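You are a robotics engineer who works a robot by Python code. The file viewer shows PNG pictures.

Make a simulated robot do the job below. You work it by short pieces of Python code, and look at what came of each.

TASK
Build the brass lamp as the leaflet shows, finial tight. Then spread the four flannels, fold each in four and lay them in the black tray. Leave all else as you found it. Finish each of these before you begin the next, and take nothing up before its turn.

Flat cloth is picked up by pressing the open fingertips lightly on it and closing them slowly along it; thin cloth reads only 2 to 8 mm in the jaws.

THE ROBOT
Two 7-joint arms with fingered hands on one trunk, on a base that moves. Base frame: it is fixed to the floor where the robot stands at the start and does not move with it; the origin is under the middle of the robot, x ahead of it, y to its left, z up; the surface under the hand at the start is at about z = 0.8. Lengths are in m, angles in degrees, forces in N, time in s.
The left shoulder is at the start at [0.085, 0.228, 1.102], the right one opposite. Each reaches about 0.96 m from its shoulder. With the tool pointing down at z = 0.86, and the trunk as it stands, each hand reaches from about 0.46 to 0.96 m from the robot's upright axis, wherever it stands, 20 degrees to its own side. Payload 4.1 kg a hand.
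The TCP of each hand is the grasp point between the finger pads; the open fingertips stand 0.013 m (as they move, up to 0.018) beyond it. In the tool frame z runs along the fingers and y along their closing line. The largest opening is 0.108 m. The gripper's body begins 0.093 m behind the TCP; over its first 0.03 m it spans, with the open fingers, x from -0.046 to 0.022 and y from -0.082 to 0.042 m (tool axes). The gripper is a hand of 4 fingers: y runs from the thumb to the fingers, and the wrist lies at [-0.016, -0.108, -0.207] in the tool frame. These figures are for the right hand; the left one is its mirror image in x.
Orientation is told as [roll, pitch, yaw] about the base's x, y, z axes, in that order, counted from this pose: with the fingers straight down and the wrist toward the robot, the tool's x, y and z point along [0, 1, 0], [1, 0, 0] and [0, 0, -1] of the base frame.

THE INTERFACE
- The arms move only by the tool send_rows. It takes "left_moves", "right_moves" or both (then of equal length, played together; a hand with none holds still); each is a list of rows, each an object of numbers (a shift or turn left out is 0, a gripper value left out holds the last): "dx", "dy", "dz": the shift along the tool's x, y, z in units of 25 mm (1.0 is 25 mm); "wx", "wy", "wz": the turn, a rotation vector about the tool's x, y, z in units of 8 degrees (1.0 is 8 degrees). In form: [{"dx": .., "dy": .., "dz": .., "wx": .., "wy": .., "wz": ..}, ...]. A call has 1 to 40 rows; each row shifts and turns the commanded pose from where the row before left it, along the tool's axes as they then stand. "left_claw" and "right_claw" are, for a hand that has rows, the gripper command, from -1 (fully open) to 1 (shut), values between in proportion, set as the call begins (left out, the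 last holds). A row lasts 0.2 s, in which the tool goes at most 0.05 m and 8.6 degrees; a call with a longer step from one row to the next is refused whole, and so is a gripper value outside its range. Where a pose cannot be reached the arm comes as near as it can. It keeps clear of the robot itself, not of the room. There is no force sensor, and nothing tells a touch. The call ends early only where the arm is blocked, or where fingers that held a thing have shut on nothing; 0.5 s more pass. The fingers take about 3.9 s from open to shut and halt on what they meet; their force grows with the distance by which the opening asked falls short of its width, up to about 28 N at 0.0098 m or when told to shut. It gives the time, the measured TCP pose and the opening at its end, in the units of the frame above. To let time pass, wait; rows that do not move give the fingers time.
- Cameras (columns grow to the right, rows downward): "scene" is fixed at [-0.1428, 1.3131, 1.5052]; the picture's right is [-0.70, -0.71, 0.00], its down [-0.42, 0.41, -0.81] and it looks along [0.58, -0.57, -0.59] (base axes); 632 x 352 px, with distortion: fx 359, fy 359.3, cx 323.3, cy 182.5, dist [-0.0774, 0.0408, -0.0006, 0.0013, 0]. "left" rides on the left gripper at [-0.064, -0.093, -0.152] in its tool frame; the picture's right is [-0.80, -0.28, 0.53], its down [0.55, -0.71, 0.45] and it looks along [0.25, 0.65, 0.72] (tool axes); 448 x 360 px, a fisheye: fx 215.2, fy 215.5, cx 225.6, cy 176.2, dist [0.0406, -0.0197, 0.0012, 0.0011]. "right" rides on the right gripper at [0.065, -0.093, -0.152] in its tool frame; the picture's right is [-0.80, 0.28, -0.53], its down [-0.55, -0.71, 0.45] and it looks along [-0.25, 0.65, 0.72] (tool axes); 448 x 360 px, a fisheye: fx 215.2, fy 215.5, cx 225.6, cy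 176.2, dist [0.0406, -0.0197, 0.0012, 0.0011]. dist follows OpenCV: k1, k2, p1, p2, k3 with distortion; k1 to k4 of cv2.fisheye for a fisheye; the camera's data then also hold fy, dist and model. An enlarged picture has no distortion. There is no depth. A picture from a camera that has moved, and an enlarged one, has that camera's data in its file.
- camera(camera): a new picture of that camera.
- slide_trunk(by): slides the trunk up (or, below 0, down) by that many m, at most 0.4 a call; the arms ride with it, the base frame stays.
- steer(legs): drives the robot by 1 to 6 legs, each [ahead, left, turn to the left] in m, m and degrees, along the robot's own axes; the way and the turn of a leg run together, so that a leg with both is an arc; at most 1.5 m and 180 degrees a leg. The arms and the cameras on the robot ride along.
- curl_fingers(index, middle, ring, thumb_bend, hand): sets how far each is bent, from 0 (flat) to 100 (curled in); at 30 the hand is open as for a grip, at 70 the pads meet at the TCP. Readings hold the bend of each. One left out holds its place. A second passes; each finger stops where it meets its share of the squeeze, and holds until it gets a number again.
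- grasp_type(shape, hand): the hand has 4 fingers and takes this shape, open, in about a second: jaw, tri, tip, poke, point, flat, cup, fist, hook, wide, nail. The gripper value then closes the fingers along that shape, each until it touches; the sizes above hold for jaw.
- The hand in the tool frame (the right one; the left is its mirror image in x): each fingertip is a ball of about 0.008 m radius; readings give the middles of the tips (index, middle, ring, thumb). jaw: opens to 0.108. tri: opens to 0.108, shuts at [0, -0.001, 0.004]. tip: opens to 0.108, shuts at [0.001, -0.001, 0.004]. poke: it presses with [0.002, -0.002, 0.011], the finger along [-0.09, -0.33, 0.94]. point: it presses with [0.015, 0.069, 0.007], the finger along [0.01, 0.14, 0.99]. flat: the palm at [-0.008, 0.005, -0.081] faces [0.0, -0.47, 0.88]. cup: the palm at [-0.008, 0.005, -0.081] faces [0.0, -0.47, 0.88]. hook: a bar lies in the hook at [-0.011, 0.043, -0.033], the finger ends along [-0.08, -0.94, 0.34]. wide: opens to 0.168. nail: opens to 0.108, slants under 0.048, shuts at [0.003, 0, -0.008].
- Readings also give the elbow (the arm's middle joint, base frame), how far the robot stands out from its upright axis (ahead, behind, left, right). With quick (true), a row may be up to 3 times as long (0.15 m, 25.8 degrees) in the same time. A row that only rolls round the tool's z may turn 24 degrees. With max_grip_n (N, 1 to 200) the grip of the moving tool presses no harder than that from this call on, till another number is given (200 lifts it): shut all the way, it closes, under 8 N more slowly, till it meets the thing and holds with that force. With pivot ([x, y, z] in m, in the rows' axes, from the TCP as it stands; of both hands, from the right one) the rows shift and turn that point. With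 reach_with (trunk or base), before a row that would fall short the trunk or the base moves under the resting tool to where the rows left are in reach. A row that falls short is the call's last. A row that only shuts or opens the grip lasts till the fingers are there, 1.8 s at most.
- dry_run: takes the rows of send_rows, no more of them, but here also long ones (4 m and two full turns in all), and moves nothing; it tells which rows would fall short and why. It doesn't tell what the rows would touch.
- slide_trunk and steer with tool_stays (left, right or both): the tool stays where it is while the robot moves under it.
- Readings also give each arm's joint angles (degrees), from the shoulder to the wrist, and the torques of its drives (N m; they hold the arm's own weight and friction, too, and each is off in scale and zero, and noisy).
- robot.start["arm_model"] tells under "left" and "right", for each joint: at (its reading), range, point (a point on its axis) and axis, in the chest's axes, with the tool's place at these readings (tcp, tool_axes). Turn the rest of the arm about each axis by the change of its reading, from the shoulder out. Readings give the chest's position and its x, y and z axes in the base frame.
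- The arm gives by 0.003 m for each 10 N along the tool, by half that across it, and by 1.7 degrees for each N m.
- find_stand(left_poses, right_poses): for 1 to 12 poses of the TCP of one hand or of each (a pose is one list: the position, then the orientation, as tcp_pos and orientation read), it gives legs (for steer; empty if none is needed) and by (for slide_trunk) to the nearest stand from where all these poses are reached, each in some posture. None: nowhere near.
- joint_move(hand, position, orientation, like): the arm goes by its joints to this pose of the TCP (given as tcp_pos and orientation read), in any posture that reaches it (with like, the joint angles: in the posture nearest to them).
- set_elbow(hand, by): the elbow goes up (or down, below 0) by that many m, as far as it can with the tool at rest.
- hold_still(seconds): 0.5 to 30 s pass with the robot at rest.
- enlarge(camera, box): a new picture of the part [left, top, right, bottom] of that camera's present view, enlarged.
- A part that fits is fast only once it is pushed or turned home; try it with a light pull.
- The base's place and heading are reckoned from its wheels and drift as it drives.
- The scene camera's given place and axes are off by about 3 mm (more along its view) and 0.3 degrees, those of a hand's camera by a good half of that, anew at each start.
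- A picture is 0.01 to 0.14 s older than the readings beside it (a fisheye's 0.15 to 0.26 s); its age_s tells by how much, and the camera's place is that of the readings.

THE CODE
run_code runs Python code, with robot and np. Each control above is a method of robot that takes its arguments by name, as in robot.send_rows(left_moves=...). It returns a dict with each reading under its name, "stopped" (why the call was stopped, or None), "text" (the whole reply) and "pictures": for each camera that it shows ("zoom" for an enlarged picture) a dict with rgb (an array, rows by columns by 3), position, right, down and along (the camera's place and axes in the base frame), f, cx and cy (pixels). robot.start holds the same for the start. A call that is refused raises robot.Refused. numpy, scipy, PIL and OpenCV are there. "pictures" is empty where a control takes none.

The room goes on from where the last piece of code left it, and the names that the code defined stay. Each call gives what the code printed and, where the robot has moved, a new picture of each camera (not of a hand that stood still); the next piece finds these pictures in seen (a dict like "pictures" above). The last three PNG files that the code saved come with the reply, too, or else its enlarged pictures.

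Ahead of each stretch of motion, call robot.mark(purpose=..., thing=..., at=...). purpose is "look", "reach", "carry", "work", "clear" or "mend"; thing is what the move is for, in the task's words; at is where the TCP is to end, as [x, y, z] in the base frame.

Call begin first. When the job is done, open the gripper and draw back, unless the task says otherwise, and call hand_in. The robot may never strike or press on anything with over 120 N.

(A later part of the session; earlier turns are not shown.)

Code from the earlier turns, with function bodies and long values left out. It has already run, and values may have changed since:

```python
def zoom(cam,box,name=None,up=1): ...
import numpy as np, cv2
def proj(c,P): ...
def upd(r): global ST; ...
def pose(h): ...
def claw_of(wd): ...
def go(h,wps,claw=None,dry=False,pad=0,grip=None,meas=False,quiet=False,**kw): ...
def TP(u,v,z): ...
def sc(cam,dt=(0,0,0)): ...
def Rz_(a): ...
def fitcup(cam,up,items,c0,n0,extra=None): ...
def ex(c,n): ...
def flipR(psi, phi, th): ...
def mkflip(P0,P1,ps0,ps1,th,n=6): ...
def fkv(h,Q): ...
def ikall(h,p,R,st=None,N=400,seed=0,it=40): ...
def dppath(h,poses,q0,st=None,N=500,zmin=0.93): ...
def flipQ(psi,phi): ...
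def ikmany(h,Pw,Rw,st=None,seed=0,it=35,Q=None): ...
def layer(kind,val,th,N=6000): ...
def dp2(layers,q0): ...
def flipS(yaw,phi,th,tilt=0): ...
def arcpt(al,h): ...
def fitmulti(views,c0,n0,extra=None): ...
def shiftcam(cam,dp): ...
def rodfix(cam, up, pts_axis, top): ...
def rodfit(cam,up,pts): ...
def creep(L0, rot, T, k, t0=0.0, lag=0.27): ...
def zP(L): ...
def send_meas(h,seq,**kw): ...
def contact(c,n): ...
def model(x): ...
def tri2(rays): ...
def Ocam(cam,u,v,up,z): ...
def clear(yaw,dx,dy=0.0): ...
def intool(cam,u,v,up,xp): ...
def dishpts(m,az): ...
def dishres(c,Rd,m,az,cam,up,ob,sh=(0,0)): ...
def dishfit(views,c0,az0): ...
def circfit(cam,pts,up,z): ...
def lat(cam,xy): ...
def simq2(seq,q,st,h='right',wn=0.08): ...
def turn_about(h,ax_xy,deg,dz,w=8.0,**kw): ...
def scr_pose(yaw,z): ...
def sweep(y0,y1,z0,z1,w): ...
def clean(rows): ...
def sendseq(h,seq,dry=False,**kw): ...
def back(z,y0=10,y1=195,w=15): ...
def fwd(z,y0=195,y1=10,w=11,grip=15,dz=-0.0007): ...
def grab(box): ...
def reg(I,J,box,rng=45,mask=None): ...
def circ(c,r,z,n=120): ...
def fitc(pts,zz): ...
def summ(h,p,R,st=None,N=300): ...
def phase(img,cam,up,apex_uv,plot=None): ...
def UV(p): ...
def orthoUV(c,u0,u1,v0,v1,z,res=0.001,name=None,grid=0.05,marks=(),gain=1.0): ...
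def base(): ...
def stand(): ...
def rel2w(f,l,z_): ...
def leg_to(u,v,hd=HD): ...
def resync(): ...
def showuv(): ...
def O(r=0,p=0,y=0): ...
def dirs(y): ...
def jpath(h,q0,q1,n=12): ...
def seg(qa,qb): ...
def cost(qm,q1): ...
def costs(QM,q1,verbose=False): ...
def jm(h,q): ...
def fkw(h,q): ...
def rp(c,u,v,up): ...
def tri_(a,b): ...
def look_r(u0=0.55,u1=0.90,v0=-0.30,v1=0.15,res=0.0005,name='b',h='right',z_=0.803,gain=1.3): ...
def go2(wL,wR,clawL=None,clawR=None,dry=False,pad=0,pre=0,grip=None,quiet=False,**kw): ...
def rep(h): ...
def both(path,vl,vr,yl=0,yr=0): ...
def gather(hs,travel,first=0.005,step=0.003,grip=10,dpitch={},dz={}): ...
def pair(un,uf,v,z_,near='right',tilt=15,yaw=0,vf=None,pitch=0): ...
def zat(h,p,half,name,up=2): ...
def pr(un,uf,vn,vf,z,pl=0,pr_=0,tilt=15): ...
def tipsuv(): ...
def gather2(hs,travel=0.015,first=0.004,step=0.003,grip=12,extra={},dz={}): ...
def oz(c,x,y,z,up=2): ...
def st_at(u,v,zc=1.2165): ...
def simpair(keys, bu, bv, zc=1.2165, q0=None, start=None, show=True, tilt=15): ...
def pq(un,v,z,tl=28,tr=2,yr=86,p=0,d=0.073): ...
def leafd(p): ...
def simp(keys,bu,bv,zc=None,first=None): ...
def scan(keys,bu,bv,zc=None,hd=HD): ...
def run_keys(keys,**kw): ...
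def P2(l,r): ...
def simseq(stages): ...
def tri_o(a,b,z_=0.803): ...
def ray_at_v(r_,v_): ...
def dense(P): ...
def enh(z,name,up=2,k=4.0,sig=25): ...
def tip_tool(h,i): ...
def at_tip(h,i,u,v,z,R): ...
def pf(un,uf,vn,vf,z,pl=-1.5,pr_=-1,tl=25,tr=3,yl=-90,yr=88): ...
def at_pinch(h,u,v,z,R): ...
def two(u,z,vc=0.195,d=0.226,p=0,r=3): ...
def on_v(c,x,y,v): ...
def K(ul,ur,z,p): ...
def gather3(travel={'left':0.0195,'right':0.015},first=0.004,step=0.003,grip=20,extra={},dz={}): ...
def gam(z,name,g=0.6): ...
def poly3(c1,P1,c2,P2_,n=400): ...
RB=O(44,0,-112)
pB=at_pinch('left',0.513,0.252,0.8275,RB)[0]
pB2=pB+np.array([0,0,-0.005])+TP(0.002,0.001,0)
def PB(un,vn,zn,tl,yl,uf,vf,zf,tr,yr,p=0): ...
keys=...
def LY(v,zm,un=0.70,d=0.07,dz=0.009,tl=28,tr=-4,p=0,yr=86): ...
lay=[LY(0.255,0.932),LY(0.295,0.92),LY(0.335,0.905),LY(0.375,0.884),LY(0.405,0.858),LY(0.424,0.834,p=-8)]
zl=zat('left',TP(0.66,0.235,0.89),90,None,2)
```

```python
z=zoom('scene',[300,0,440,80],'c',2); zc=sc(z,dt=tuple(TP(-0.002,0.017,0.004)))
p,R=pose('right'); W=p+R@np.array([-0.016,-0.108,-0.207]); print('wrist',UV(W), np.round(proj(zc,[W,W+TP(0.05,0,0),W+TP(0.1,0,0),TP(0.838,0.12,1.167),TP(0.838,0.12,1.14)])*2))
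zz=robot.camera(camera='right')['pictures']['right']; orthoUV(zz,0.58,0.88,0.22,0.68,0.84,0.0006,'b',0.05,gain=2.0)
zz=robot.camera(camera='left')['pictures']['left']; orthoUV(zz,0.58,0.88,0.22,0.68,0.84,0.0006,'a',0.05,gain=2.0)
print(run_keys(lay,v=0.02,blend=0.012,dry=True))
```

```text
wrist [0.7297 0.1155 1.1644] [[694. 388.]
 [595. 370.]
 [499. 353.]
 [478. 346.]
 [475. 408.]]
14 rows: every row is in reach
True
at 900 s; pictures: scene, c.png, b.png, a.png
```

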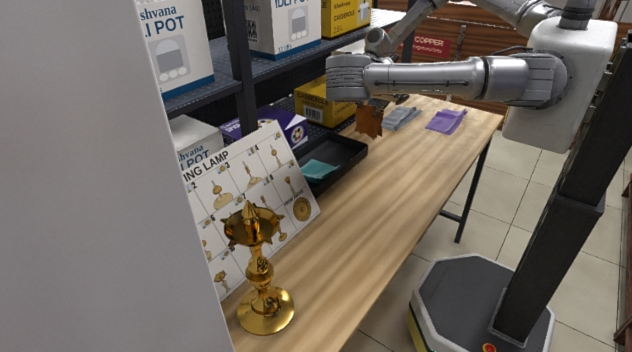

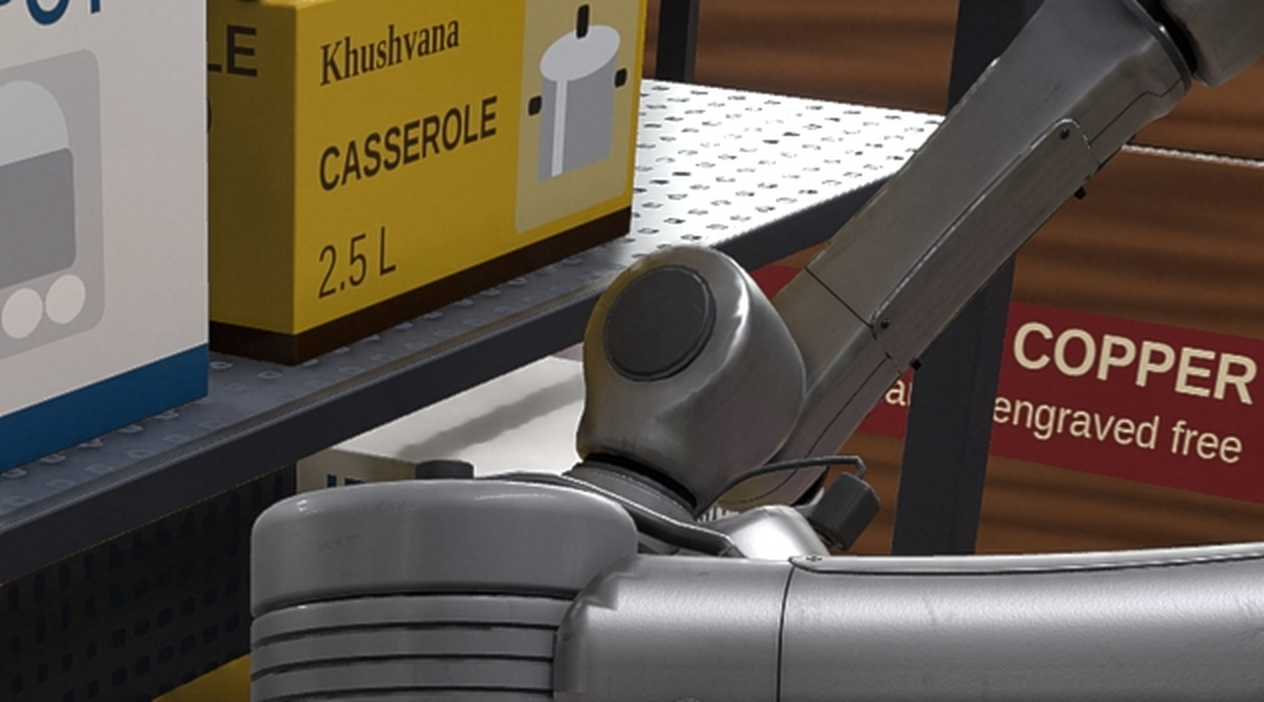

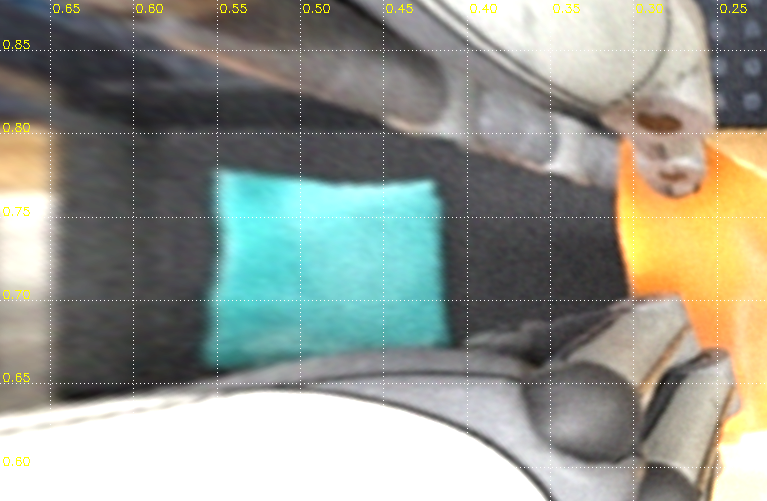

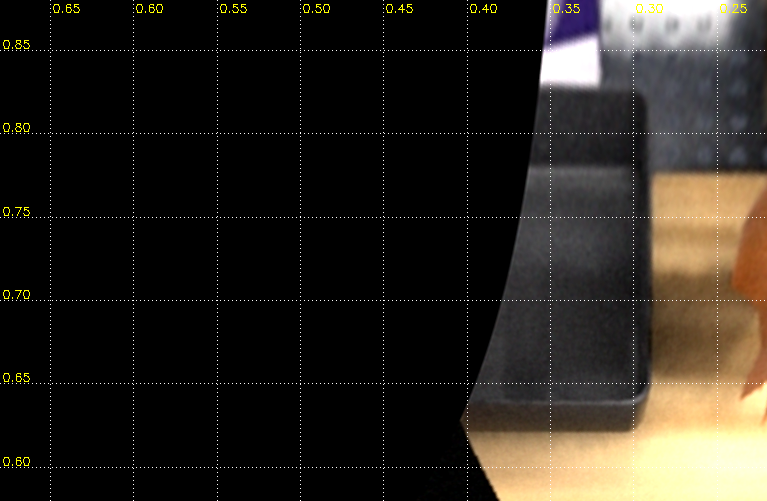

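```python
def LY(v,zm,un=0.70,d=0.07,dz=0.009,tl=30,tr=-6,p=0,yr=86): return PB(un,v,zm-dz,tl,-90,un+d,v,zm+dz,tr,yr,p)
lay=[LY(0.25,0.934),LY(0.295,0.922),LY(0.335,0.906),LY(0.375,0.885),LY(0.405,0.86,dz=0.007,p=-4),LY(0.420,0.840,dz=0.004,p=-8)]
if run_keys(lay,v=0.018,blend=0.012,dry=True):
    robot.mark(purpose='carry',thing='orange flannel',at=list(map(float,lay[-1][0][0])))
    run_keys(lay,v=0.018,blend=0.012)
    showuv(); tipsuv()
    zl=zat('left',TP(0.70,0.38,0.825),80,None,2); gam(zl,'a')
    zr=look_r(0.60,0.86,0.26,0.60,0.0005,'b','right',z_=0.812,gain=1.5)
    z=zat('scene',TP(0.73,0.39,0.83),48,'c',2)
```

```text
16 rows: every row is in reach
t 903.4 left [0.6988 0.4189 0.8394] [ 30.   -7.9 -90.2] err [ 0.8  0.4 -0.3] w 0.0 tq [16.32, 11.84, 8.98, 3.62] el [0.4  0.77 1.18]
     tip y [0.0077, -0.0019, -0.0052, -0.0077] z [0.8333 0.8982 0.9139 0.834 ]
t 903.4 right [0.7706 0.4244 0.8477] [-6.1  7.8 86.2] err [0.8 1.9 0. ] w 0.0082 tq [24.83, 7.07, 4.18, -7.99] el [0.54 0.12 1.2 ]
     tip y [0.009, -0.003, -0.0051, -0.0076] z [0.8433 0.9117 0.9213 0.8471]
t 903.4 base [0.0876 0.2224] 10.5 chest z 1.2208
  left [0.6988 0.4189 0.8394] [ 30.   -7.9 -90.2] w 0.0 q [ 58  69 -96 110  24  -2   7] el [0.4  0.77 1.18]
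  right [0.7706 0.4244 0.8477] [-6.1  7.8 86.2] w 0.0082 q [  94   -1 -134   37   -4   36  108] el [0.54 0.12 1.2 ]
left index [0.6983 0.4103 0.8333] thumb [0.7007 0.4259 0.834 ]
right index [0.7705 0.433  0.8433] thumb [0.7694 0.4167 0.8471]
at 903 s; pictures: scene, right, left, a.png, b.png, c.png
```

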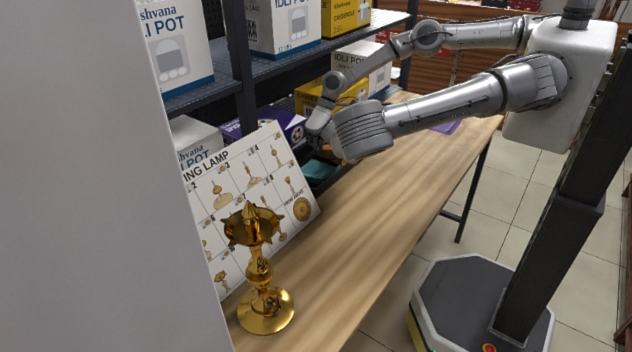

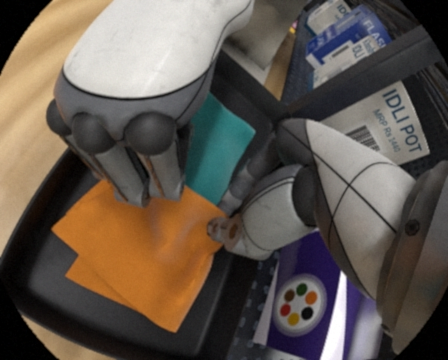

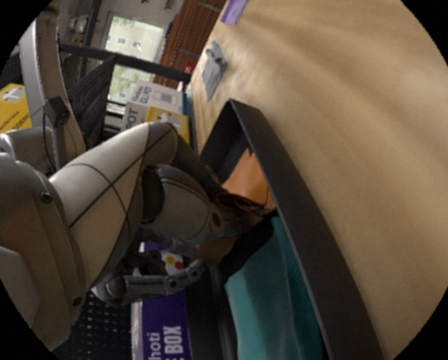

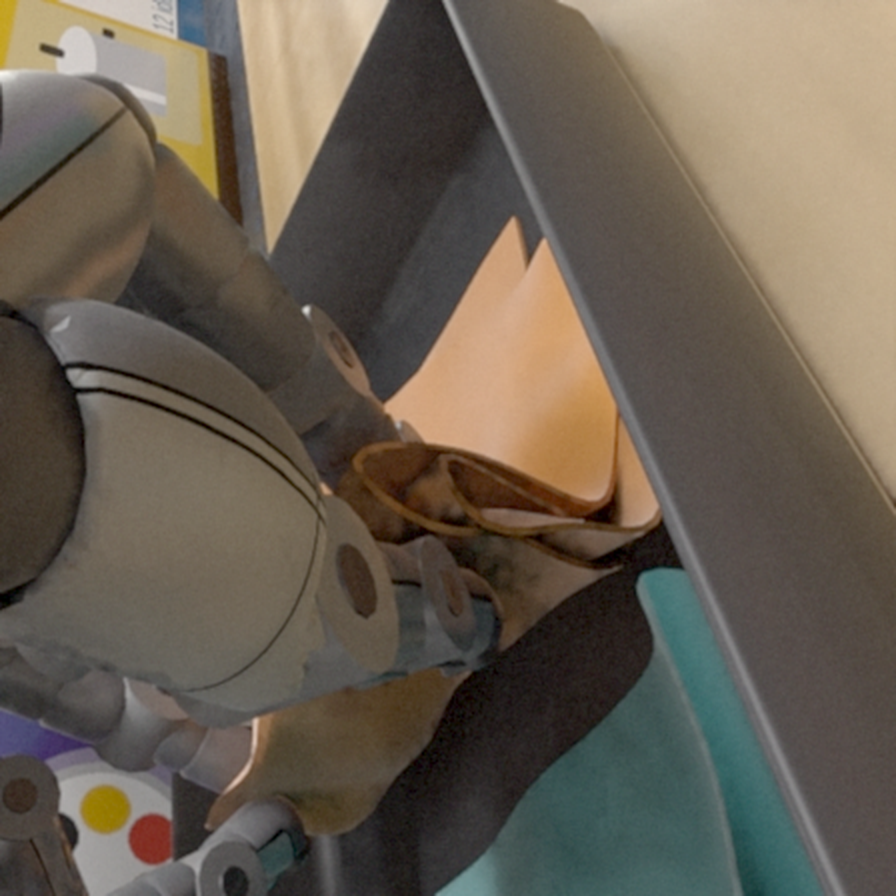

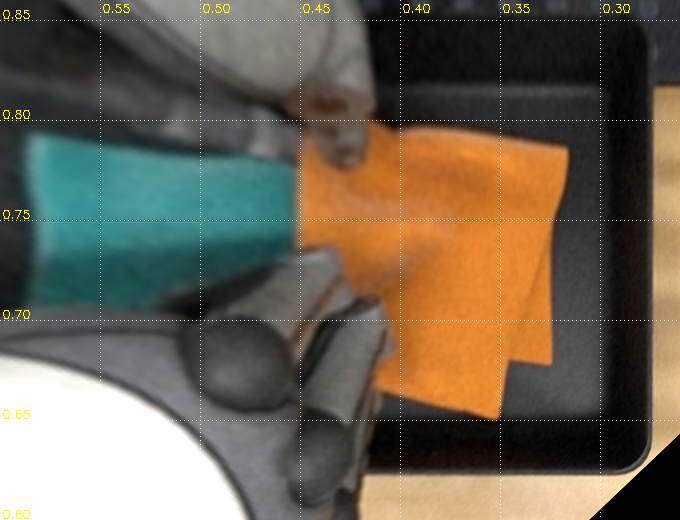

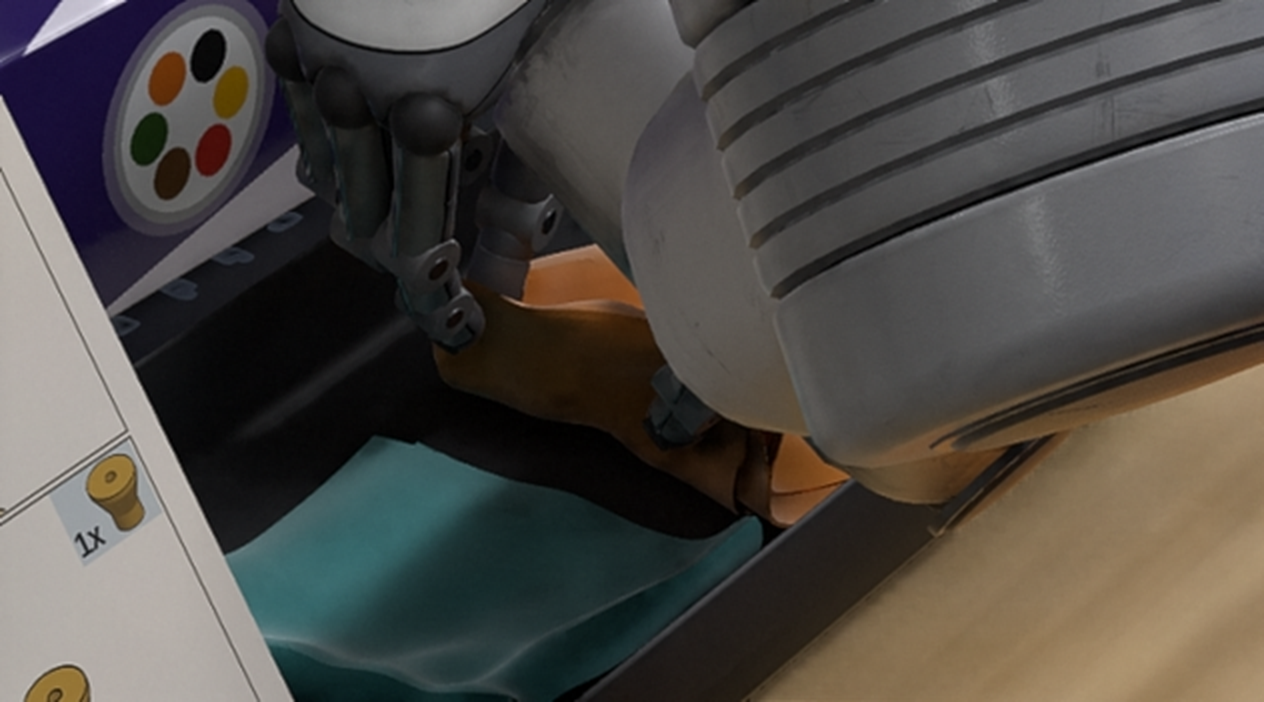

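```python
k0=LY(0.434,0.839,dz=0.003,p=-8)
ks=[LY(0.462,0.842,dz=0.002,p=-6),LY(0.462,0.875,dz=0.0,p=-2,un=0.695),LY(0.44,0.93,dz=0,un=0.68,tl=28,tr=-3,d=0.075)]
ok=run_keys([k0]+ks,v=0.016,blend=0.01,dry=True)
if ok:
    robot.mark(purpose='clear',thing='orange flannel',at=list(map(float,ks[-1][0][0])))
    c=claw_of(0.03)
    run_keys([k0],v=0.004,clawL=c,clawR=c,quiet=True)
    run_keys(ks,v=0.016,blend=0.01)
    showuv()
    zl=zat('left',TP(0.72,0.40,0.815),75,None,2); gam(zl,'a')
    zr=look_r(0.60,0.86,0.26,0.60,0.0005,'b','right',z_=0.812,gain=1.5)
    z=zat('scene',TP(0.73,0.41,0.83),48,'c',2)
```

```text
10 rows: every row is in reach
t 908.5 left [0.6782 0.4382 0.9336] [ 28.1   0.  -90. ] err [0.1 0.2 0.1] w 0.0309 tq [16.57, 6.34, 8.06, 1.23] el [0.4  0.76 1.31]
     tip y [0.0228, -0.0044, -0.0082, -0.0243] z [0.9296 0.9837 0.9986 0.9315]
t 908.5 right [0.7557 0.4422 0.9339] [-3.  0. 86.] err [ 0.8  0.2 -0.1] w 0.0277 tq [24.93, 7.21, 7.11, -5.67] el [0.55 0.08 1.25]
     tip y [0.0246, -0.0058, -0.0077, -0.0235] z [0.9292 0.9851 0.9944 0.9305]
t 908.5 base [0.0876 0.2224] 10.5 chest z 1.2208
  left [0.6782 0.4382 0.9336] [ 28.1   0.  -90. ] w 0.0309 q [  88   76 -120  123   29   -6   12] el [0.4  0.76 1.31]
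  right [0.7557 0.4422 0.9339] [-3.  0. 86.] w 0.0277 q [  97    8 -115   48  -19   36  116] el [0.55 0.08 1.25]
at 909 s; pictures: scene, right, left, a.png, b.png, c.png
```

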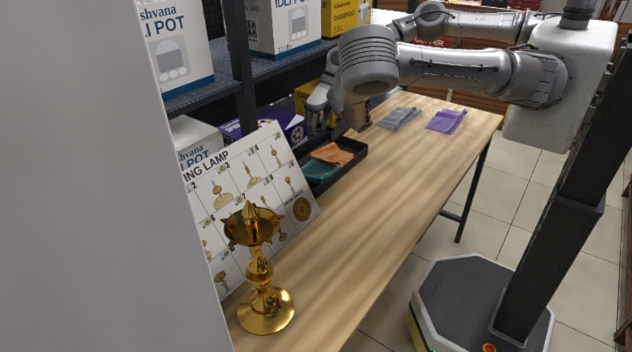

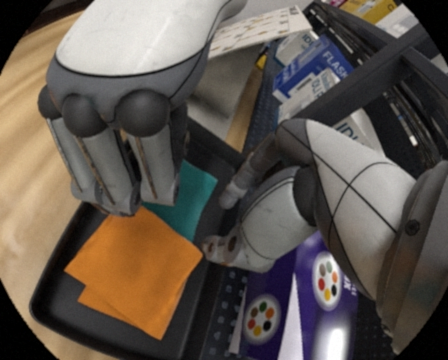

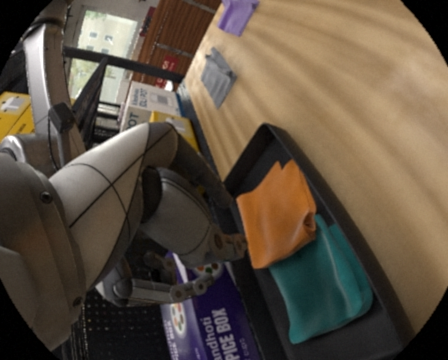

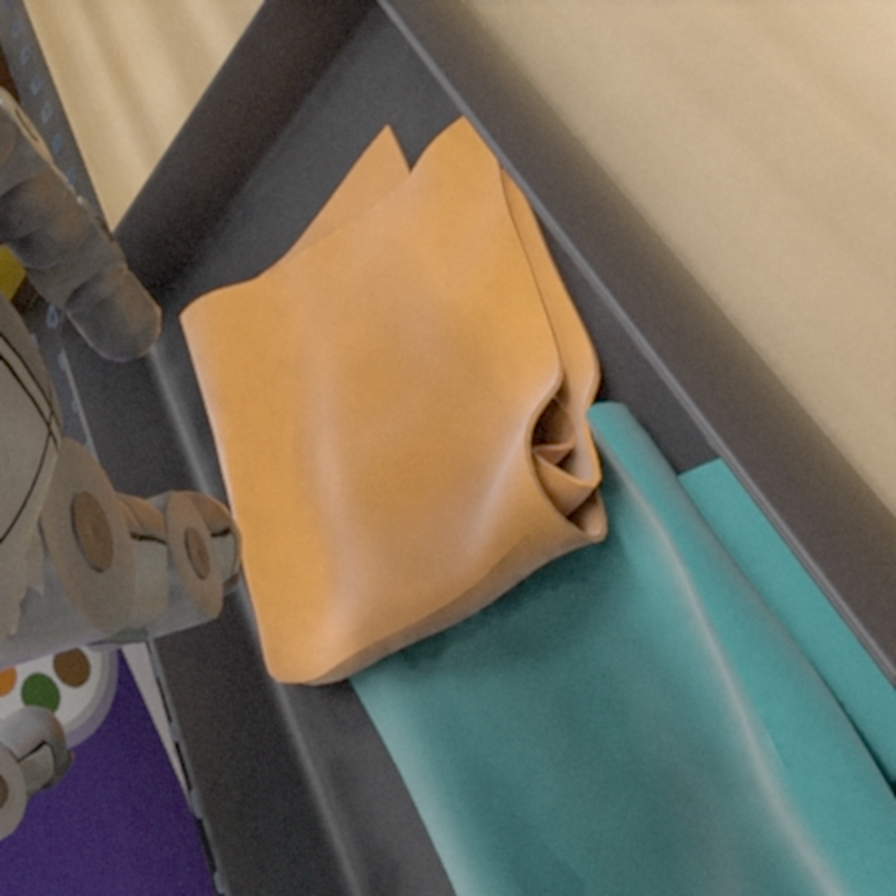

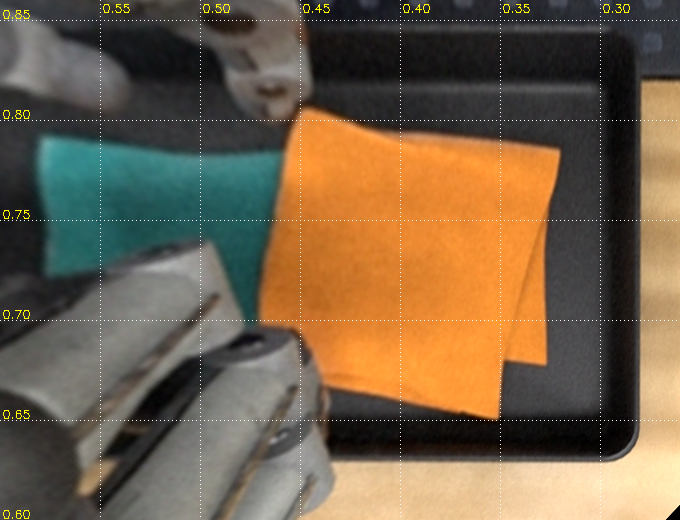

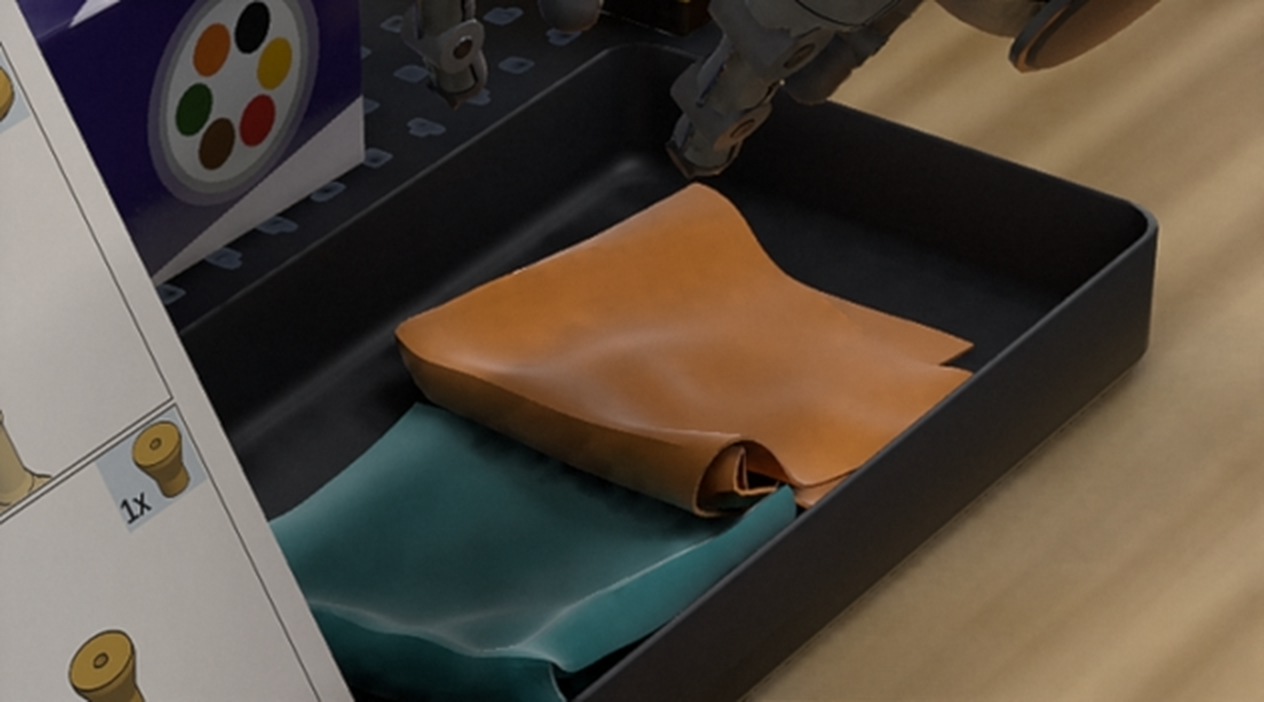

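```python
kk=((TP(0.60,-0.03,0.92),O(18,0,-90)),(TP(0.715,-0.075,0.92),O(2,0,87)))
simseq([(0.07,-0.06,[kk])])
robot.mark(purpose='reach',thing='grey flannel',at=list(map(float,kk[0][0])))
upd(robot.steer(legs=[leg_to(0.07,-0.06)])); resync(); showuv()
zl=look_r(0.56,0.80,-0.24,0.12,0.0005,'a','left')
z=zat('scene',TP(0.68,-0.06,0.81),36,'c',2)
zr=zat('left',TP(0.66,0.03,0.81),45,'b',2)
```

```text
base 0.07 -0.06
   left [ 0.6  -0.03  0.92] e 0.000 m 15 q [ 75.  55. -95. 129.  43. -34.  15.] el [0.48 0.4  1.22] wr [0.55 0.08 1.12]
   right [ 0.715 -0.075  0.92 ] e 0.000 m 33 q [  84.   40. -100.   73.  -41.   42.  115.] el [ 0.53 -0.43  1.23] wr [ 0.73 -0.18  1.13]
t 910.9 base [ 0.0674 -0.0601] 10.8 chest z 1.2208
  left [0.6583 0.1596 0.934 ] [ 28.1   0.1 -89.7] w 0.0309 q [  88   76 -120  123   29   -6   12] el [0.38 0.48 1.31]
  right [0.7358 0.1644 0.9339] [-3.  -0.1 86.4] w 0.0277 q [  97    8 -115   48  -19   36  116] el [ 0.53 -0.2   1.25]
at 911 s; pictures: scene, right, left, a.png, c.png, b.png
```

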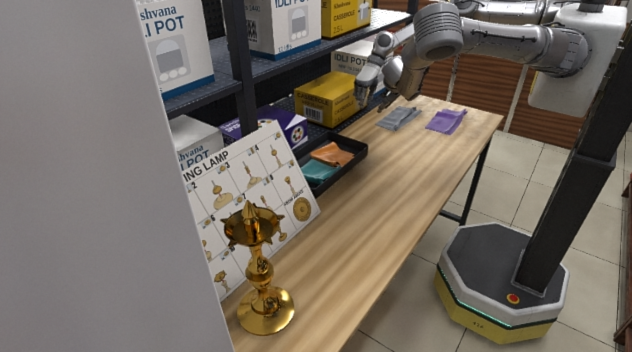

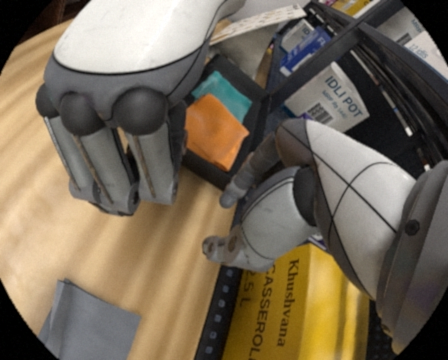

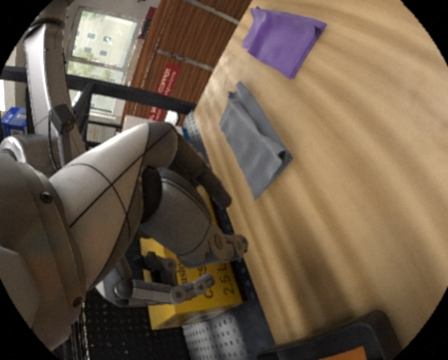

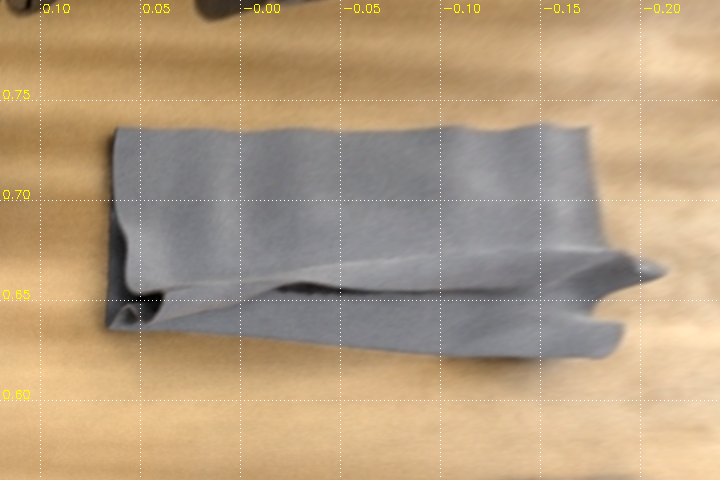

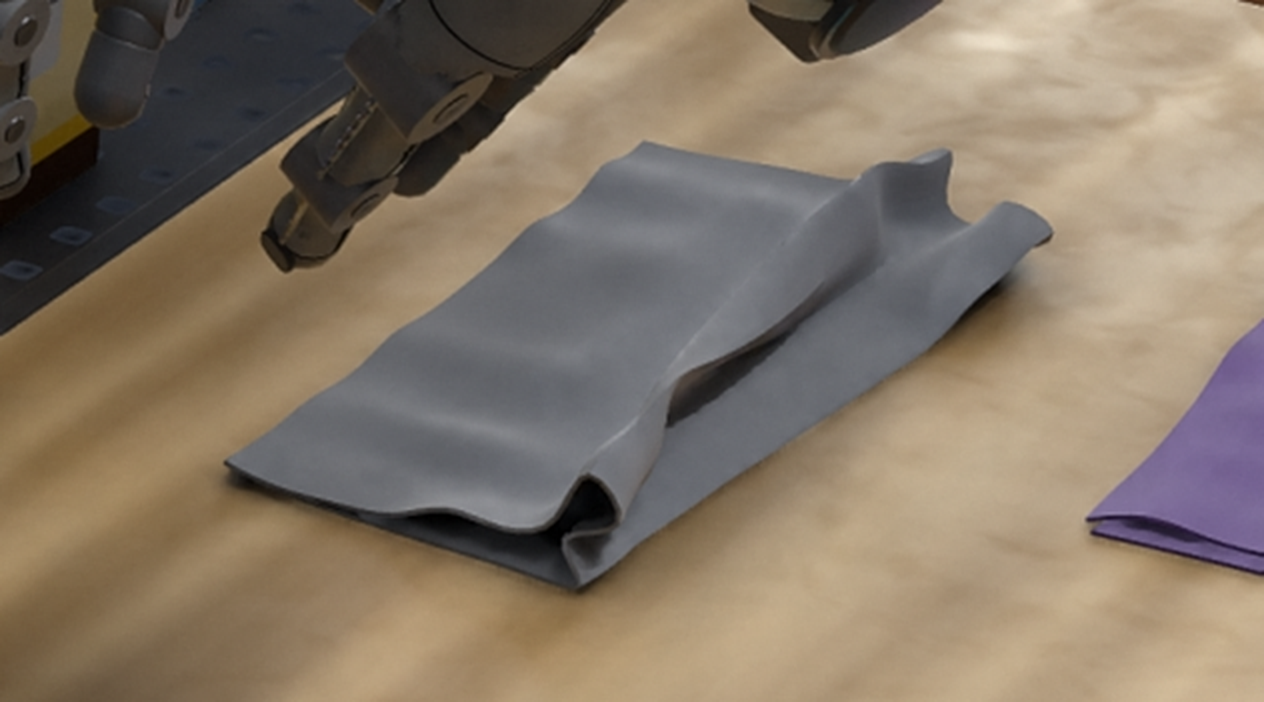

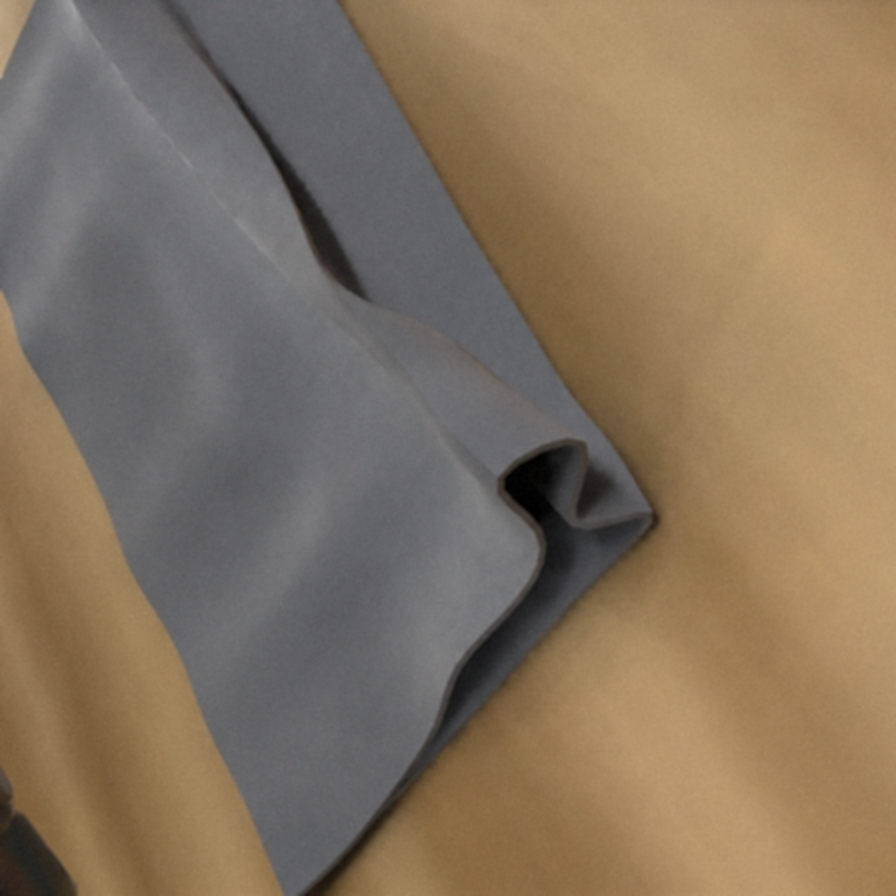

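```python
RL=O(22,12,-90); RR=O(5,12,87)
def SM(ul,vl,zl_,ur,vr,zr_): return at_tip('left',0,ul,vl,zl_,RL),at_tip('right',0,ur,vr,zr_,RR)
k1=((TP(0.645,0.0,0.90),O(24,5,-90)),(TP(0.725,-0.03,0.90),O(2,5,87)))
k2=SM(0.645,-0.125,0.845,0.718,-0.125,0.835)
if run_keys([k1,k2],v=0.035,blend=0.03,dry=True):
    robot.mark(purpose='reach',thing='grey flannel',at=list(map(float,k2[0][0])))
    run_keys([k1,k2],v=0.035,blend=0.03)
    showuv(); tipsuv()
    zl=look_r(0.56,0.80,-0.24,0.12,0.0005,'a','left')
    zr=zat('right',TP(0.665,-0.16,0.81),70,'b',2)
    zr3=look_r(0.56,0.80,-0.24,0.12,0.0005,'c','right')
```

```text
11 rows: every row is in reach
t 914.3 left [ 0.6448 -0.102   0.8536] [ 21.9  11.8 -90. ] err [ 0.4  1.6 -0.1] w 0.0309 tq [21.53, 6.89, 8.89, 1.28] el [0.54 0.26 1.24]
     tip y [0.0228, -0.0044, -0.0082, -0.0243] z [0.845  0.9048 0.919  0.8562]
t 914.3 right [ 0.7166 -0.1471  0.8449] [ 4.8 11.9 87. ] err [-0.1  1.   0.2] w 0.0277 tq [25.06, 6.37, 7.31, -4.69] el [ 0.53 -0.4   1.25]
     tip y [0.0246, -0.0039, -0.0077, -0.0235] z [0.8352 0.8949 0.902  0.8464]
t 914.3 base [ 0.0674 -0.0601] 10.8 chest z 1.2199
  left [ 0.6448 -0.102   0.8536] [ 21.9  11.8 -90. ] w 0.0309 q [  88   33 -111  111   39  -35   27] el [0.54 0.26 1.24]
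  right [ 0.7166 -0.1471  0.8449] [ 4.8 11.9 87. ] w 0.0277 q [  89   37 -122   69  -28   40  106] el [ 0.53 -0.4   1.25]
left index [ 0.6454 -0.1234  0.845 ] thumb [ 0.6469 -0.0777  0.8562]
right index [ 0.7179 -0.124   0.8352] thumb [ 0.7153 -0.1707  0.8464]
at 914 s; pictures: scene, right, left, a.png, b.png, c.png
```

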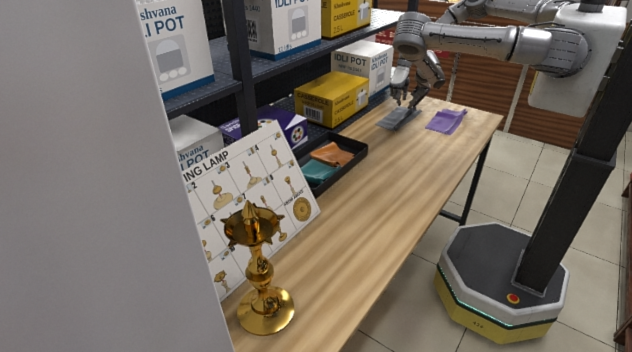

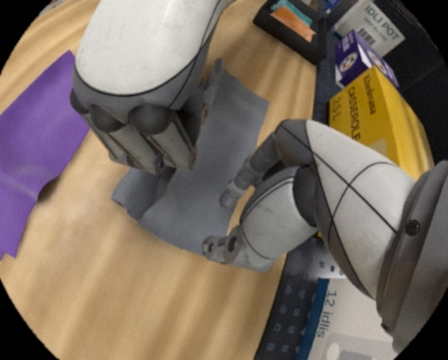

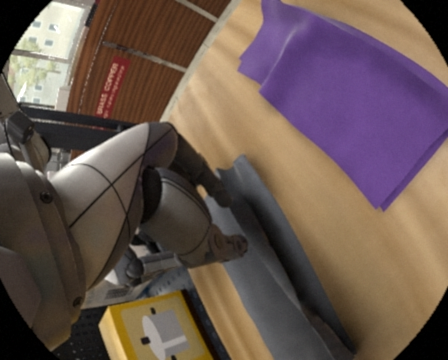

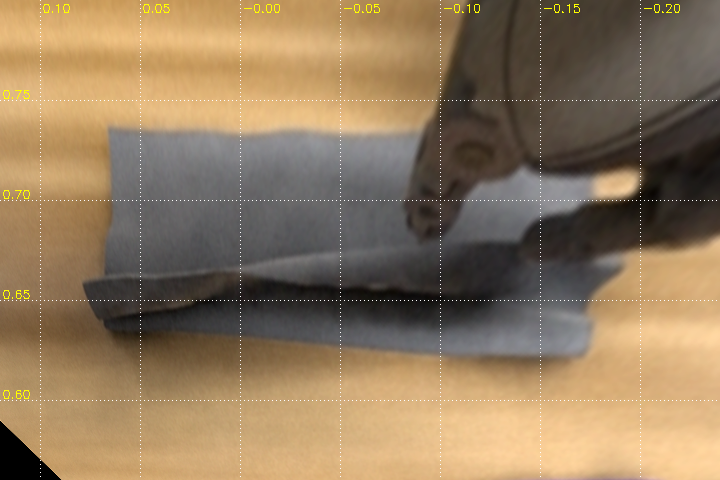

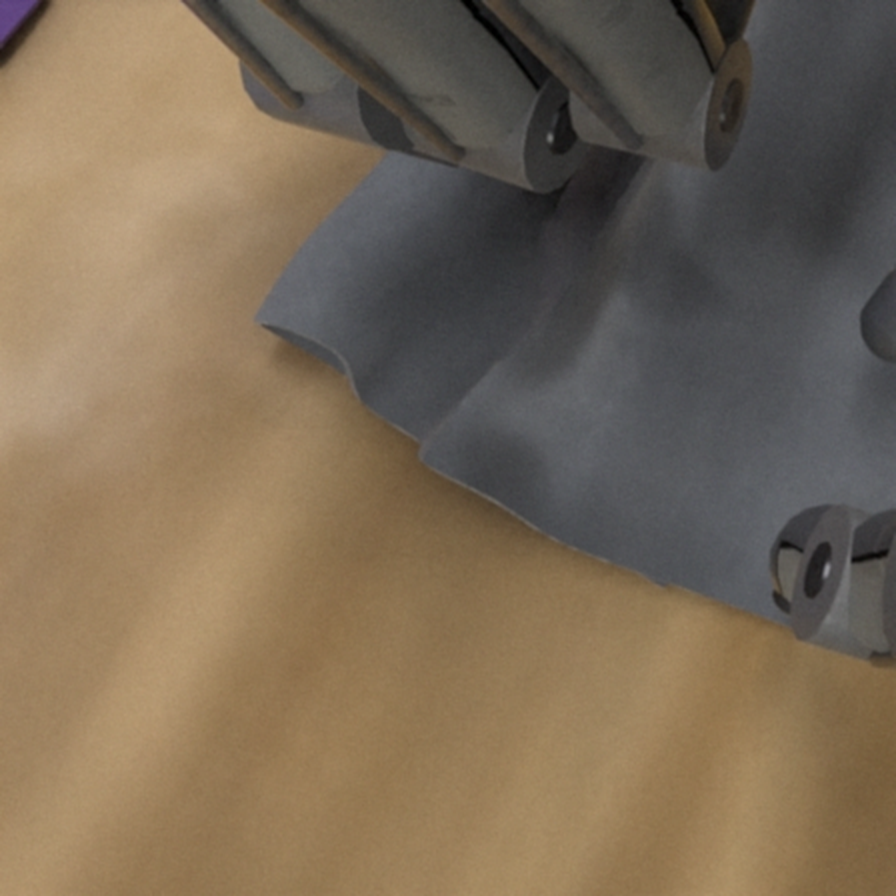

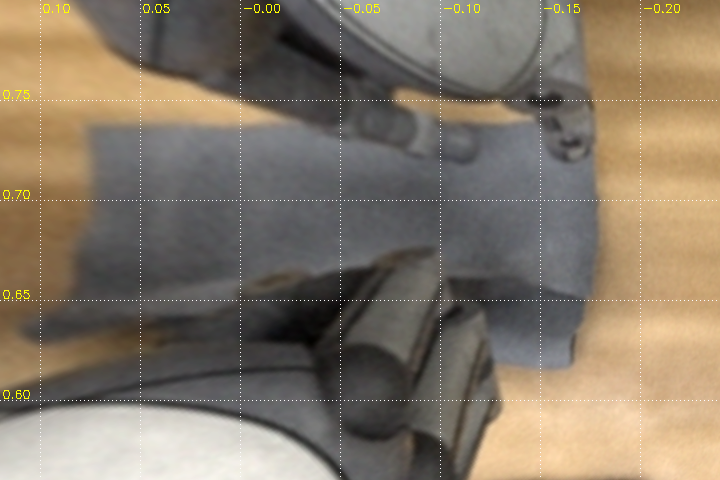

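```python
robot.mark(purpose='work',thing='grey flannel',at=list(map(float,TP(0.615,-0.09,0.818))))
run_keys([SM(0.640,-0.112,0.822,0.718,-0.105,0.814),SM(0.643,-0.11,0.809,0.718,-0.105,0.8075)],v=0.01,blend=0.005,quiet=True); tipsuv()
go('left',[at_tip('left',0,0.611,-0.11,0.809,RL)],v=0.005,quiet=True); tipsuv()
zl=look_r(0.56,0.80,-0.24,0.12,0.0005,'a','left')
zr=zat('right',TP(0.665,-0.15,0.81),80,'b',2)
z=zat('scene',TP(0.68,-0.06,0.81),36,'c',2)
```

```text
left index [ 0.6431 -0.1084  0.81  ] thumb [ 0.6446 -0.0627  0.8212]
right index [ 0.718  -0.1055  0.8096] thumb [ 0.7161 -0.1504  0.8207]
err mm [0.2 1.2 0.4] deg [-0.2  -0.04  0.  ] torq [20.49, 7.27, 8.49, 2.34, -0.69, 0.36, -0.06]
left index [ 0.6115 -0.1089  0.8095] thumb [ 0.6129 -0.0631  0.8207]
right index [ 0.7181 -0.106   0.8097] thumb [ 0.7156 -0.1504  0.8204]
at 918 s; pictures: scene, right, left, a.png, b.png, c.png
```

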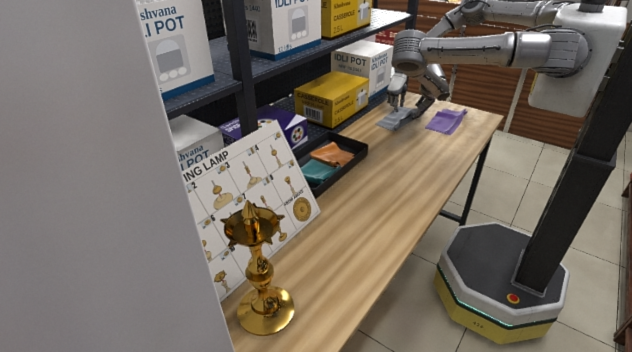

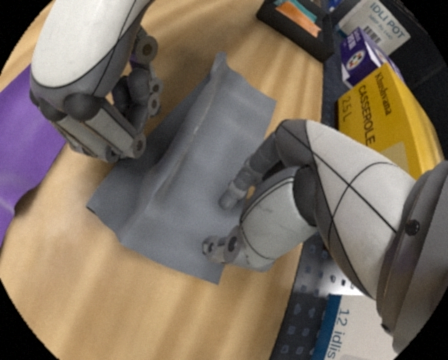

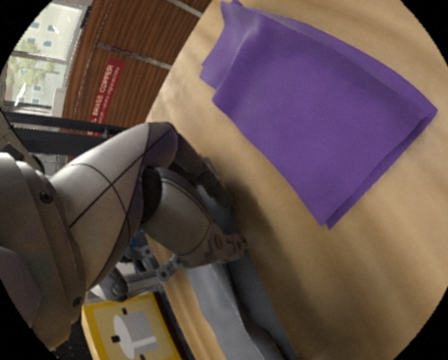

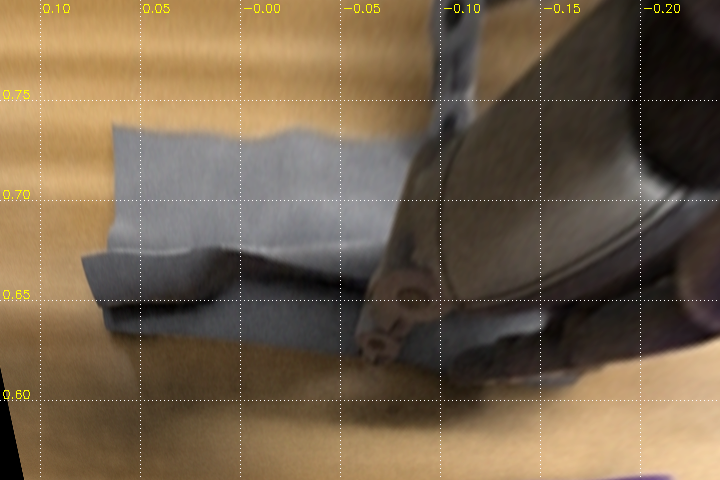

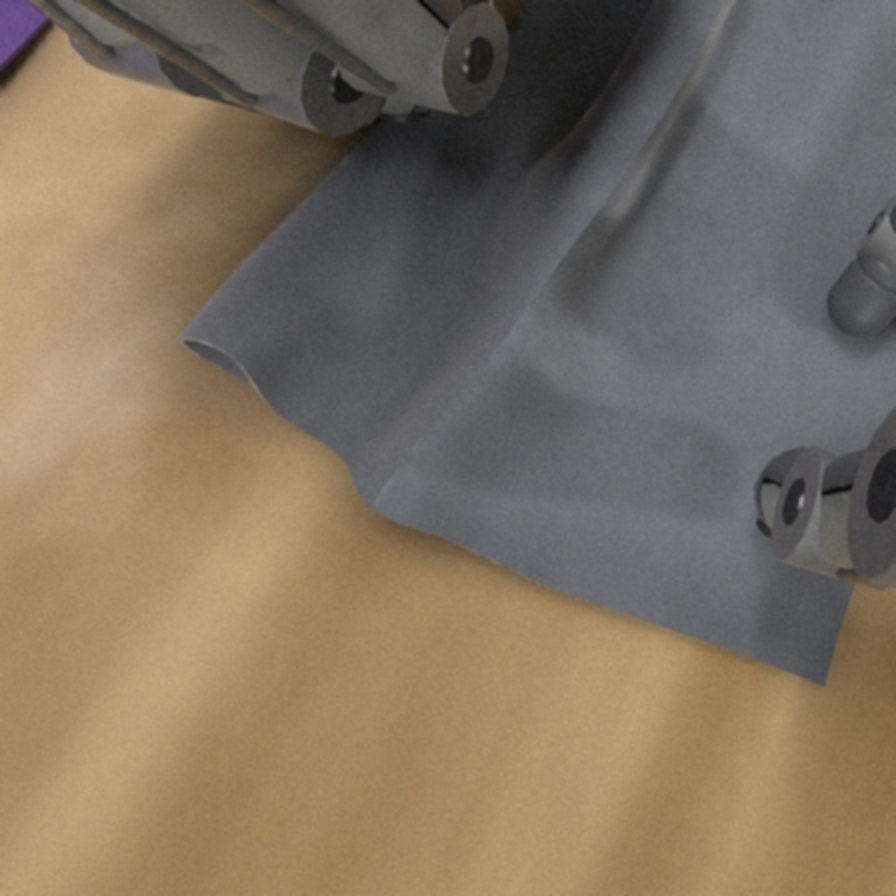

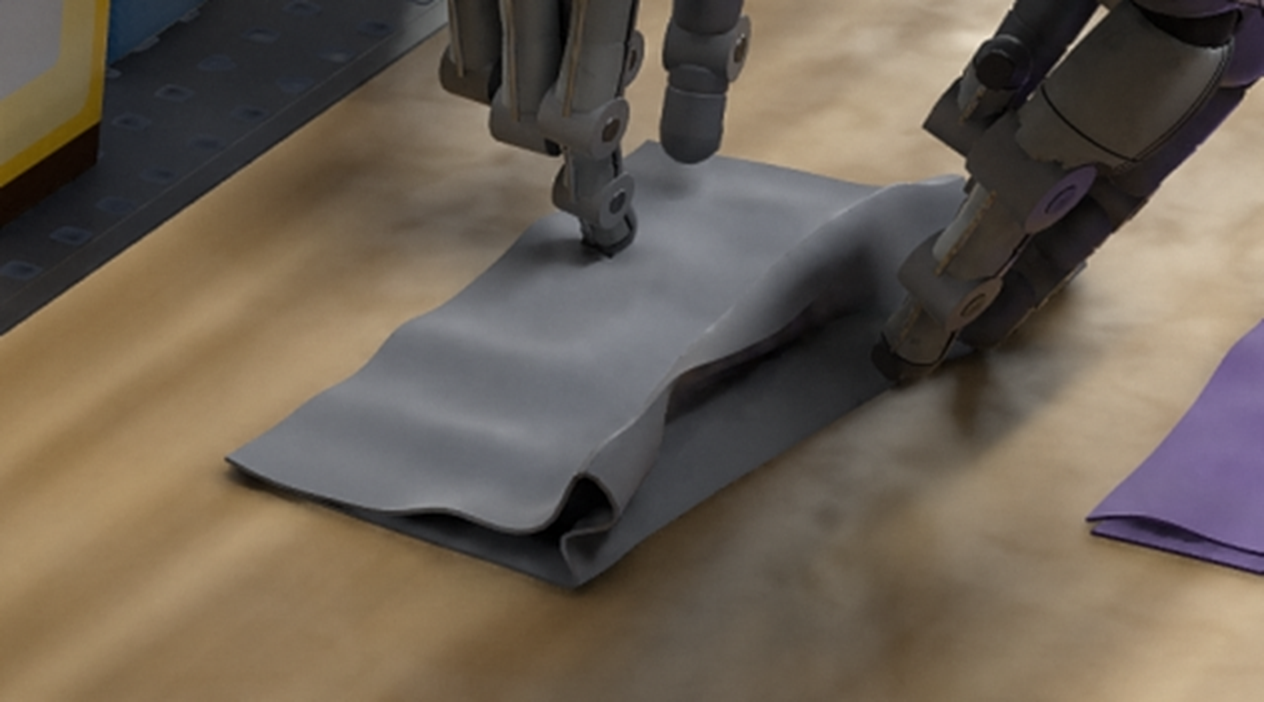

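```python
robot.mark(purpose='work',thing='grey flannel',at=list(map(float,TP(0.615,-0.02,0.818))))
run_keys([SM(0.611,-0.105,0.822,0.718,-0.10,0.824),SM(0.63,-0.05,0.826,0.718,-0.045,0.824),SM(0.647,-0.043,0.815,0.718,-0.04,0.811),SM(0.648,-0.043,0.8085,0.718,-0.04,0.8075)],v=0.016,blend=0.005,quiet=True); tipsuv()
go('left',[at_tip('left',0,0.614,-0.043,0.8085,RL)],v=0.005,quiet=True); tipsuv()
zr=zat('right',TP(0.665,-0.06,0.81),110,'b',2)
z=zat('scene',TP(0.68,-0.06,0.81),36,'c',2)
zl=look_r(0.56,0.80,-0.24,0.12,0.0005,'a','right')
```

```text
left index [ 0.6484 -0.0408  0.8106] thumb [0.6494 0.0042 0.8206]
right index [ 0.7183 -0.0382  0.8113] thumb [ 0.7158 -0.0814  0.8202]
err mm [0.4 2.  2.1] deg [-0.37 -0.17  0.18] torq [17.36, 5.95, 6.59, 3.07, -0.07, 0.5, 0.03]
left index [ 0.6149 -0.0412  0.8108] thumb [0.6158 0.0039 0.8207]
right index [ 0.7171 -0.0375  0.8112] thumb [ 0.7152 -0.0818  0.8203]
at 923 s; pictures: scene, right, left, b.png, c.png, a.png
```

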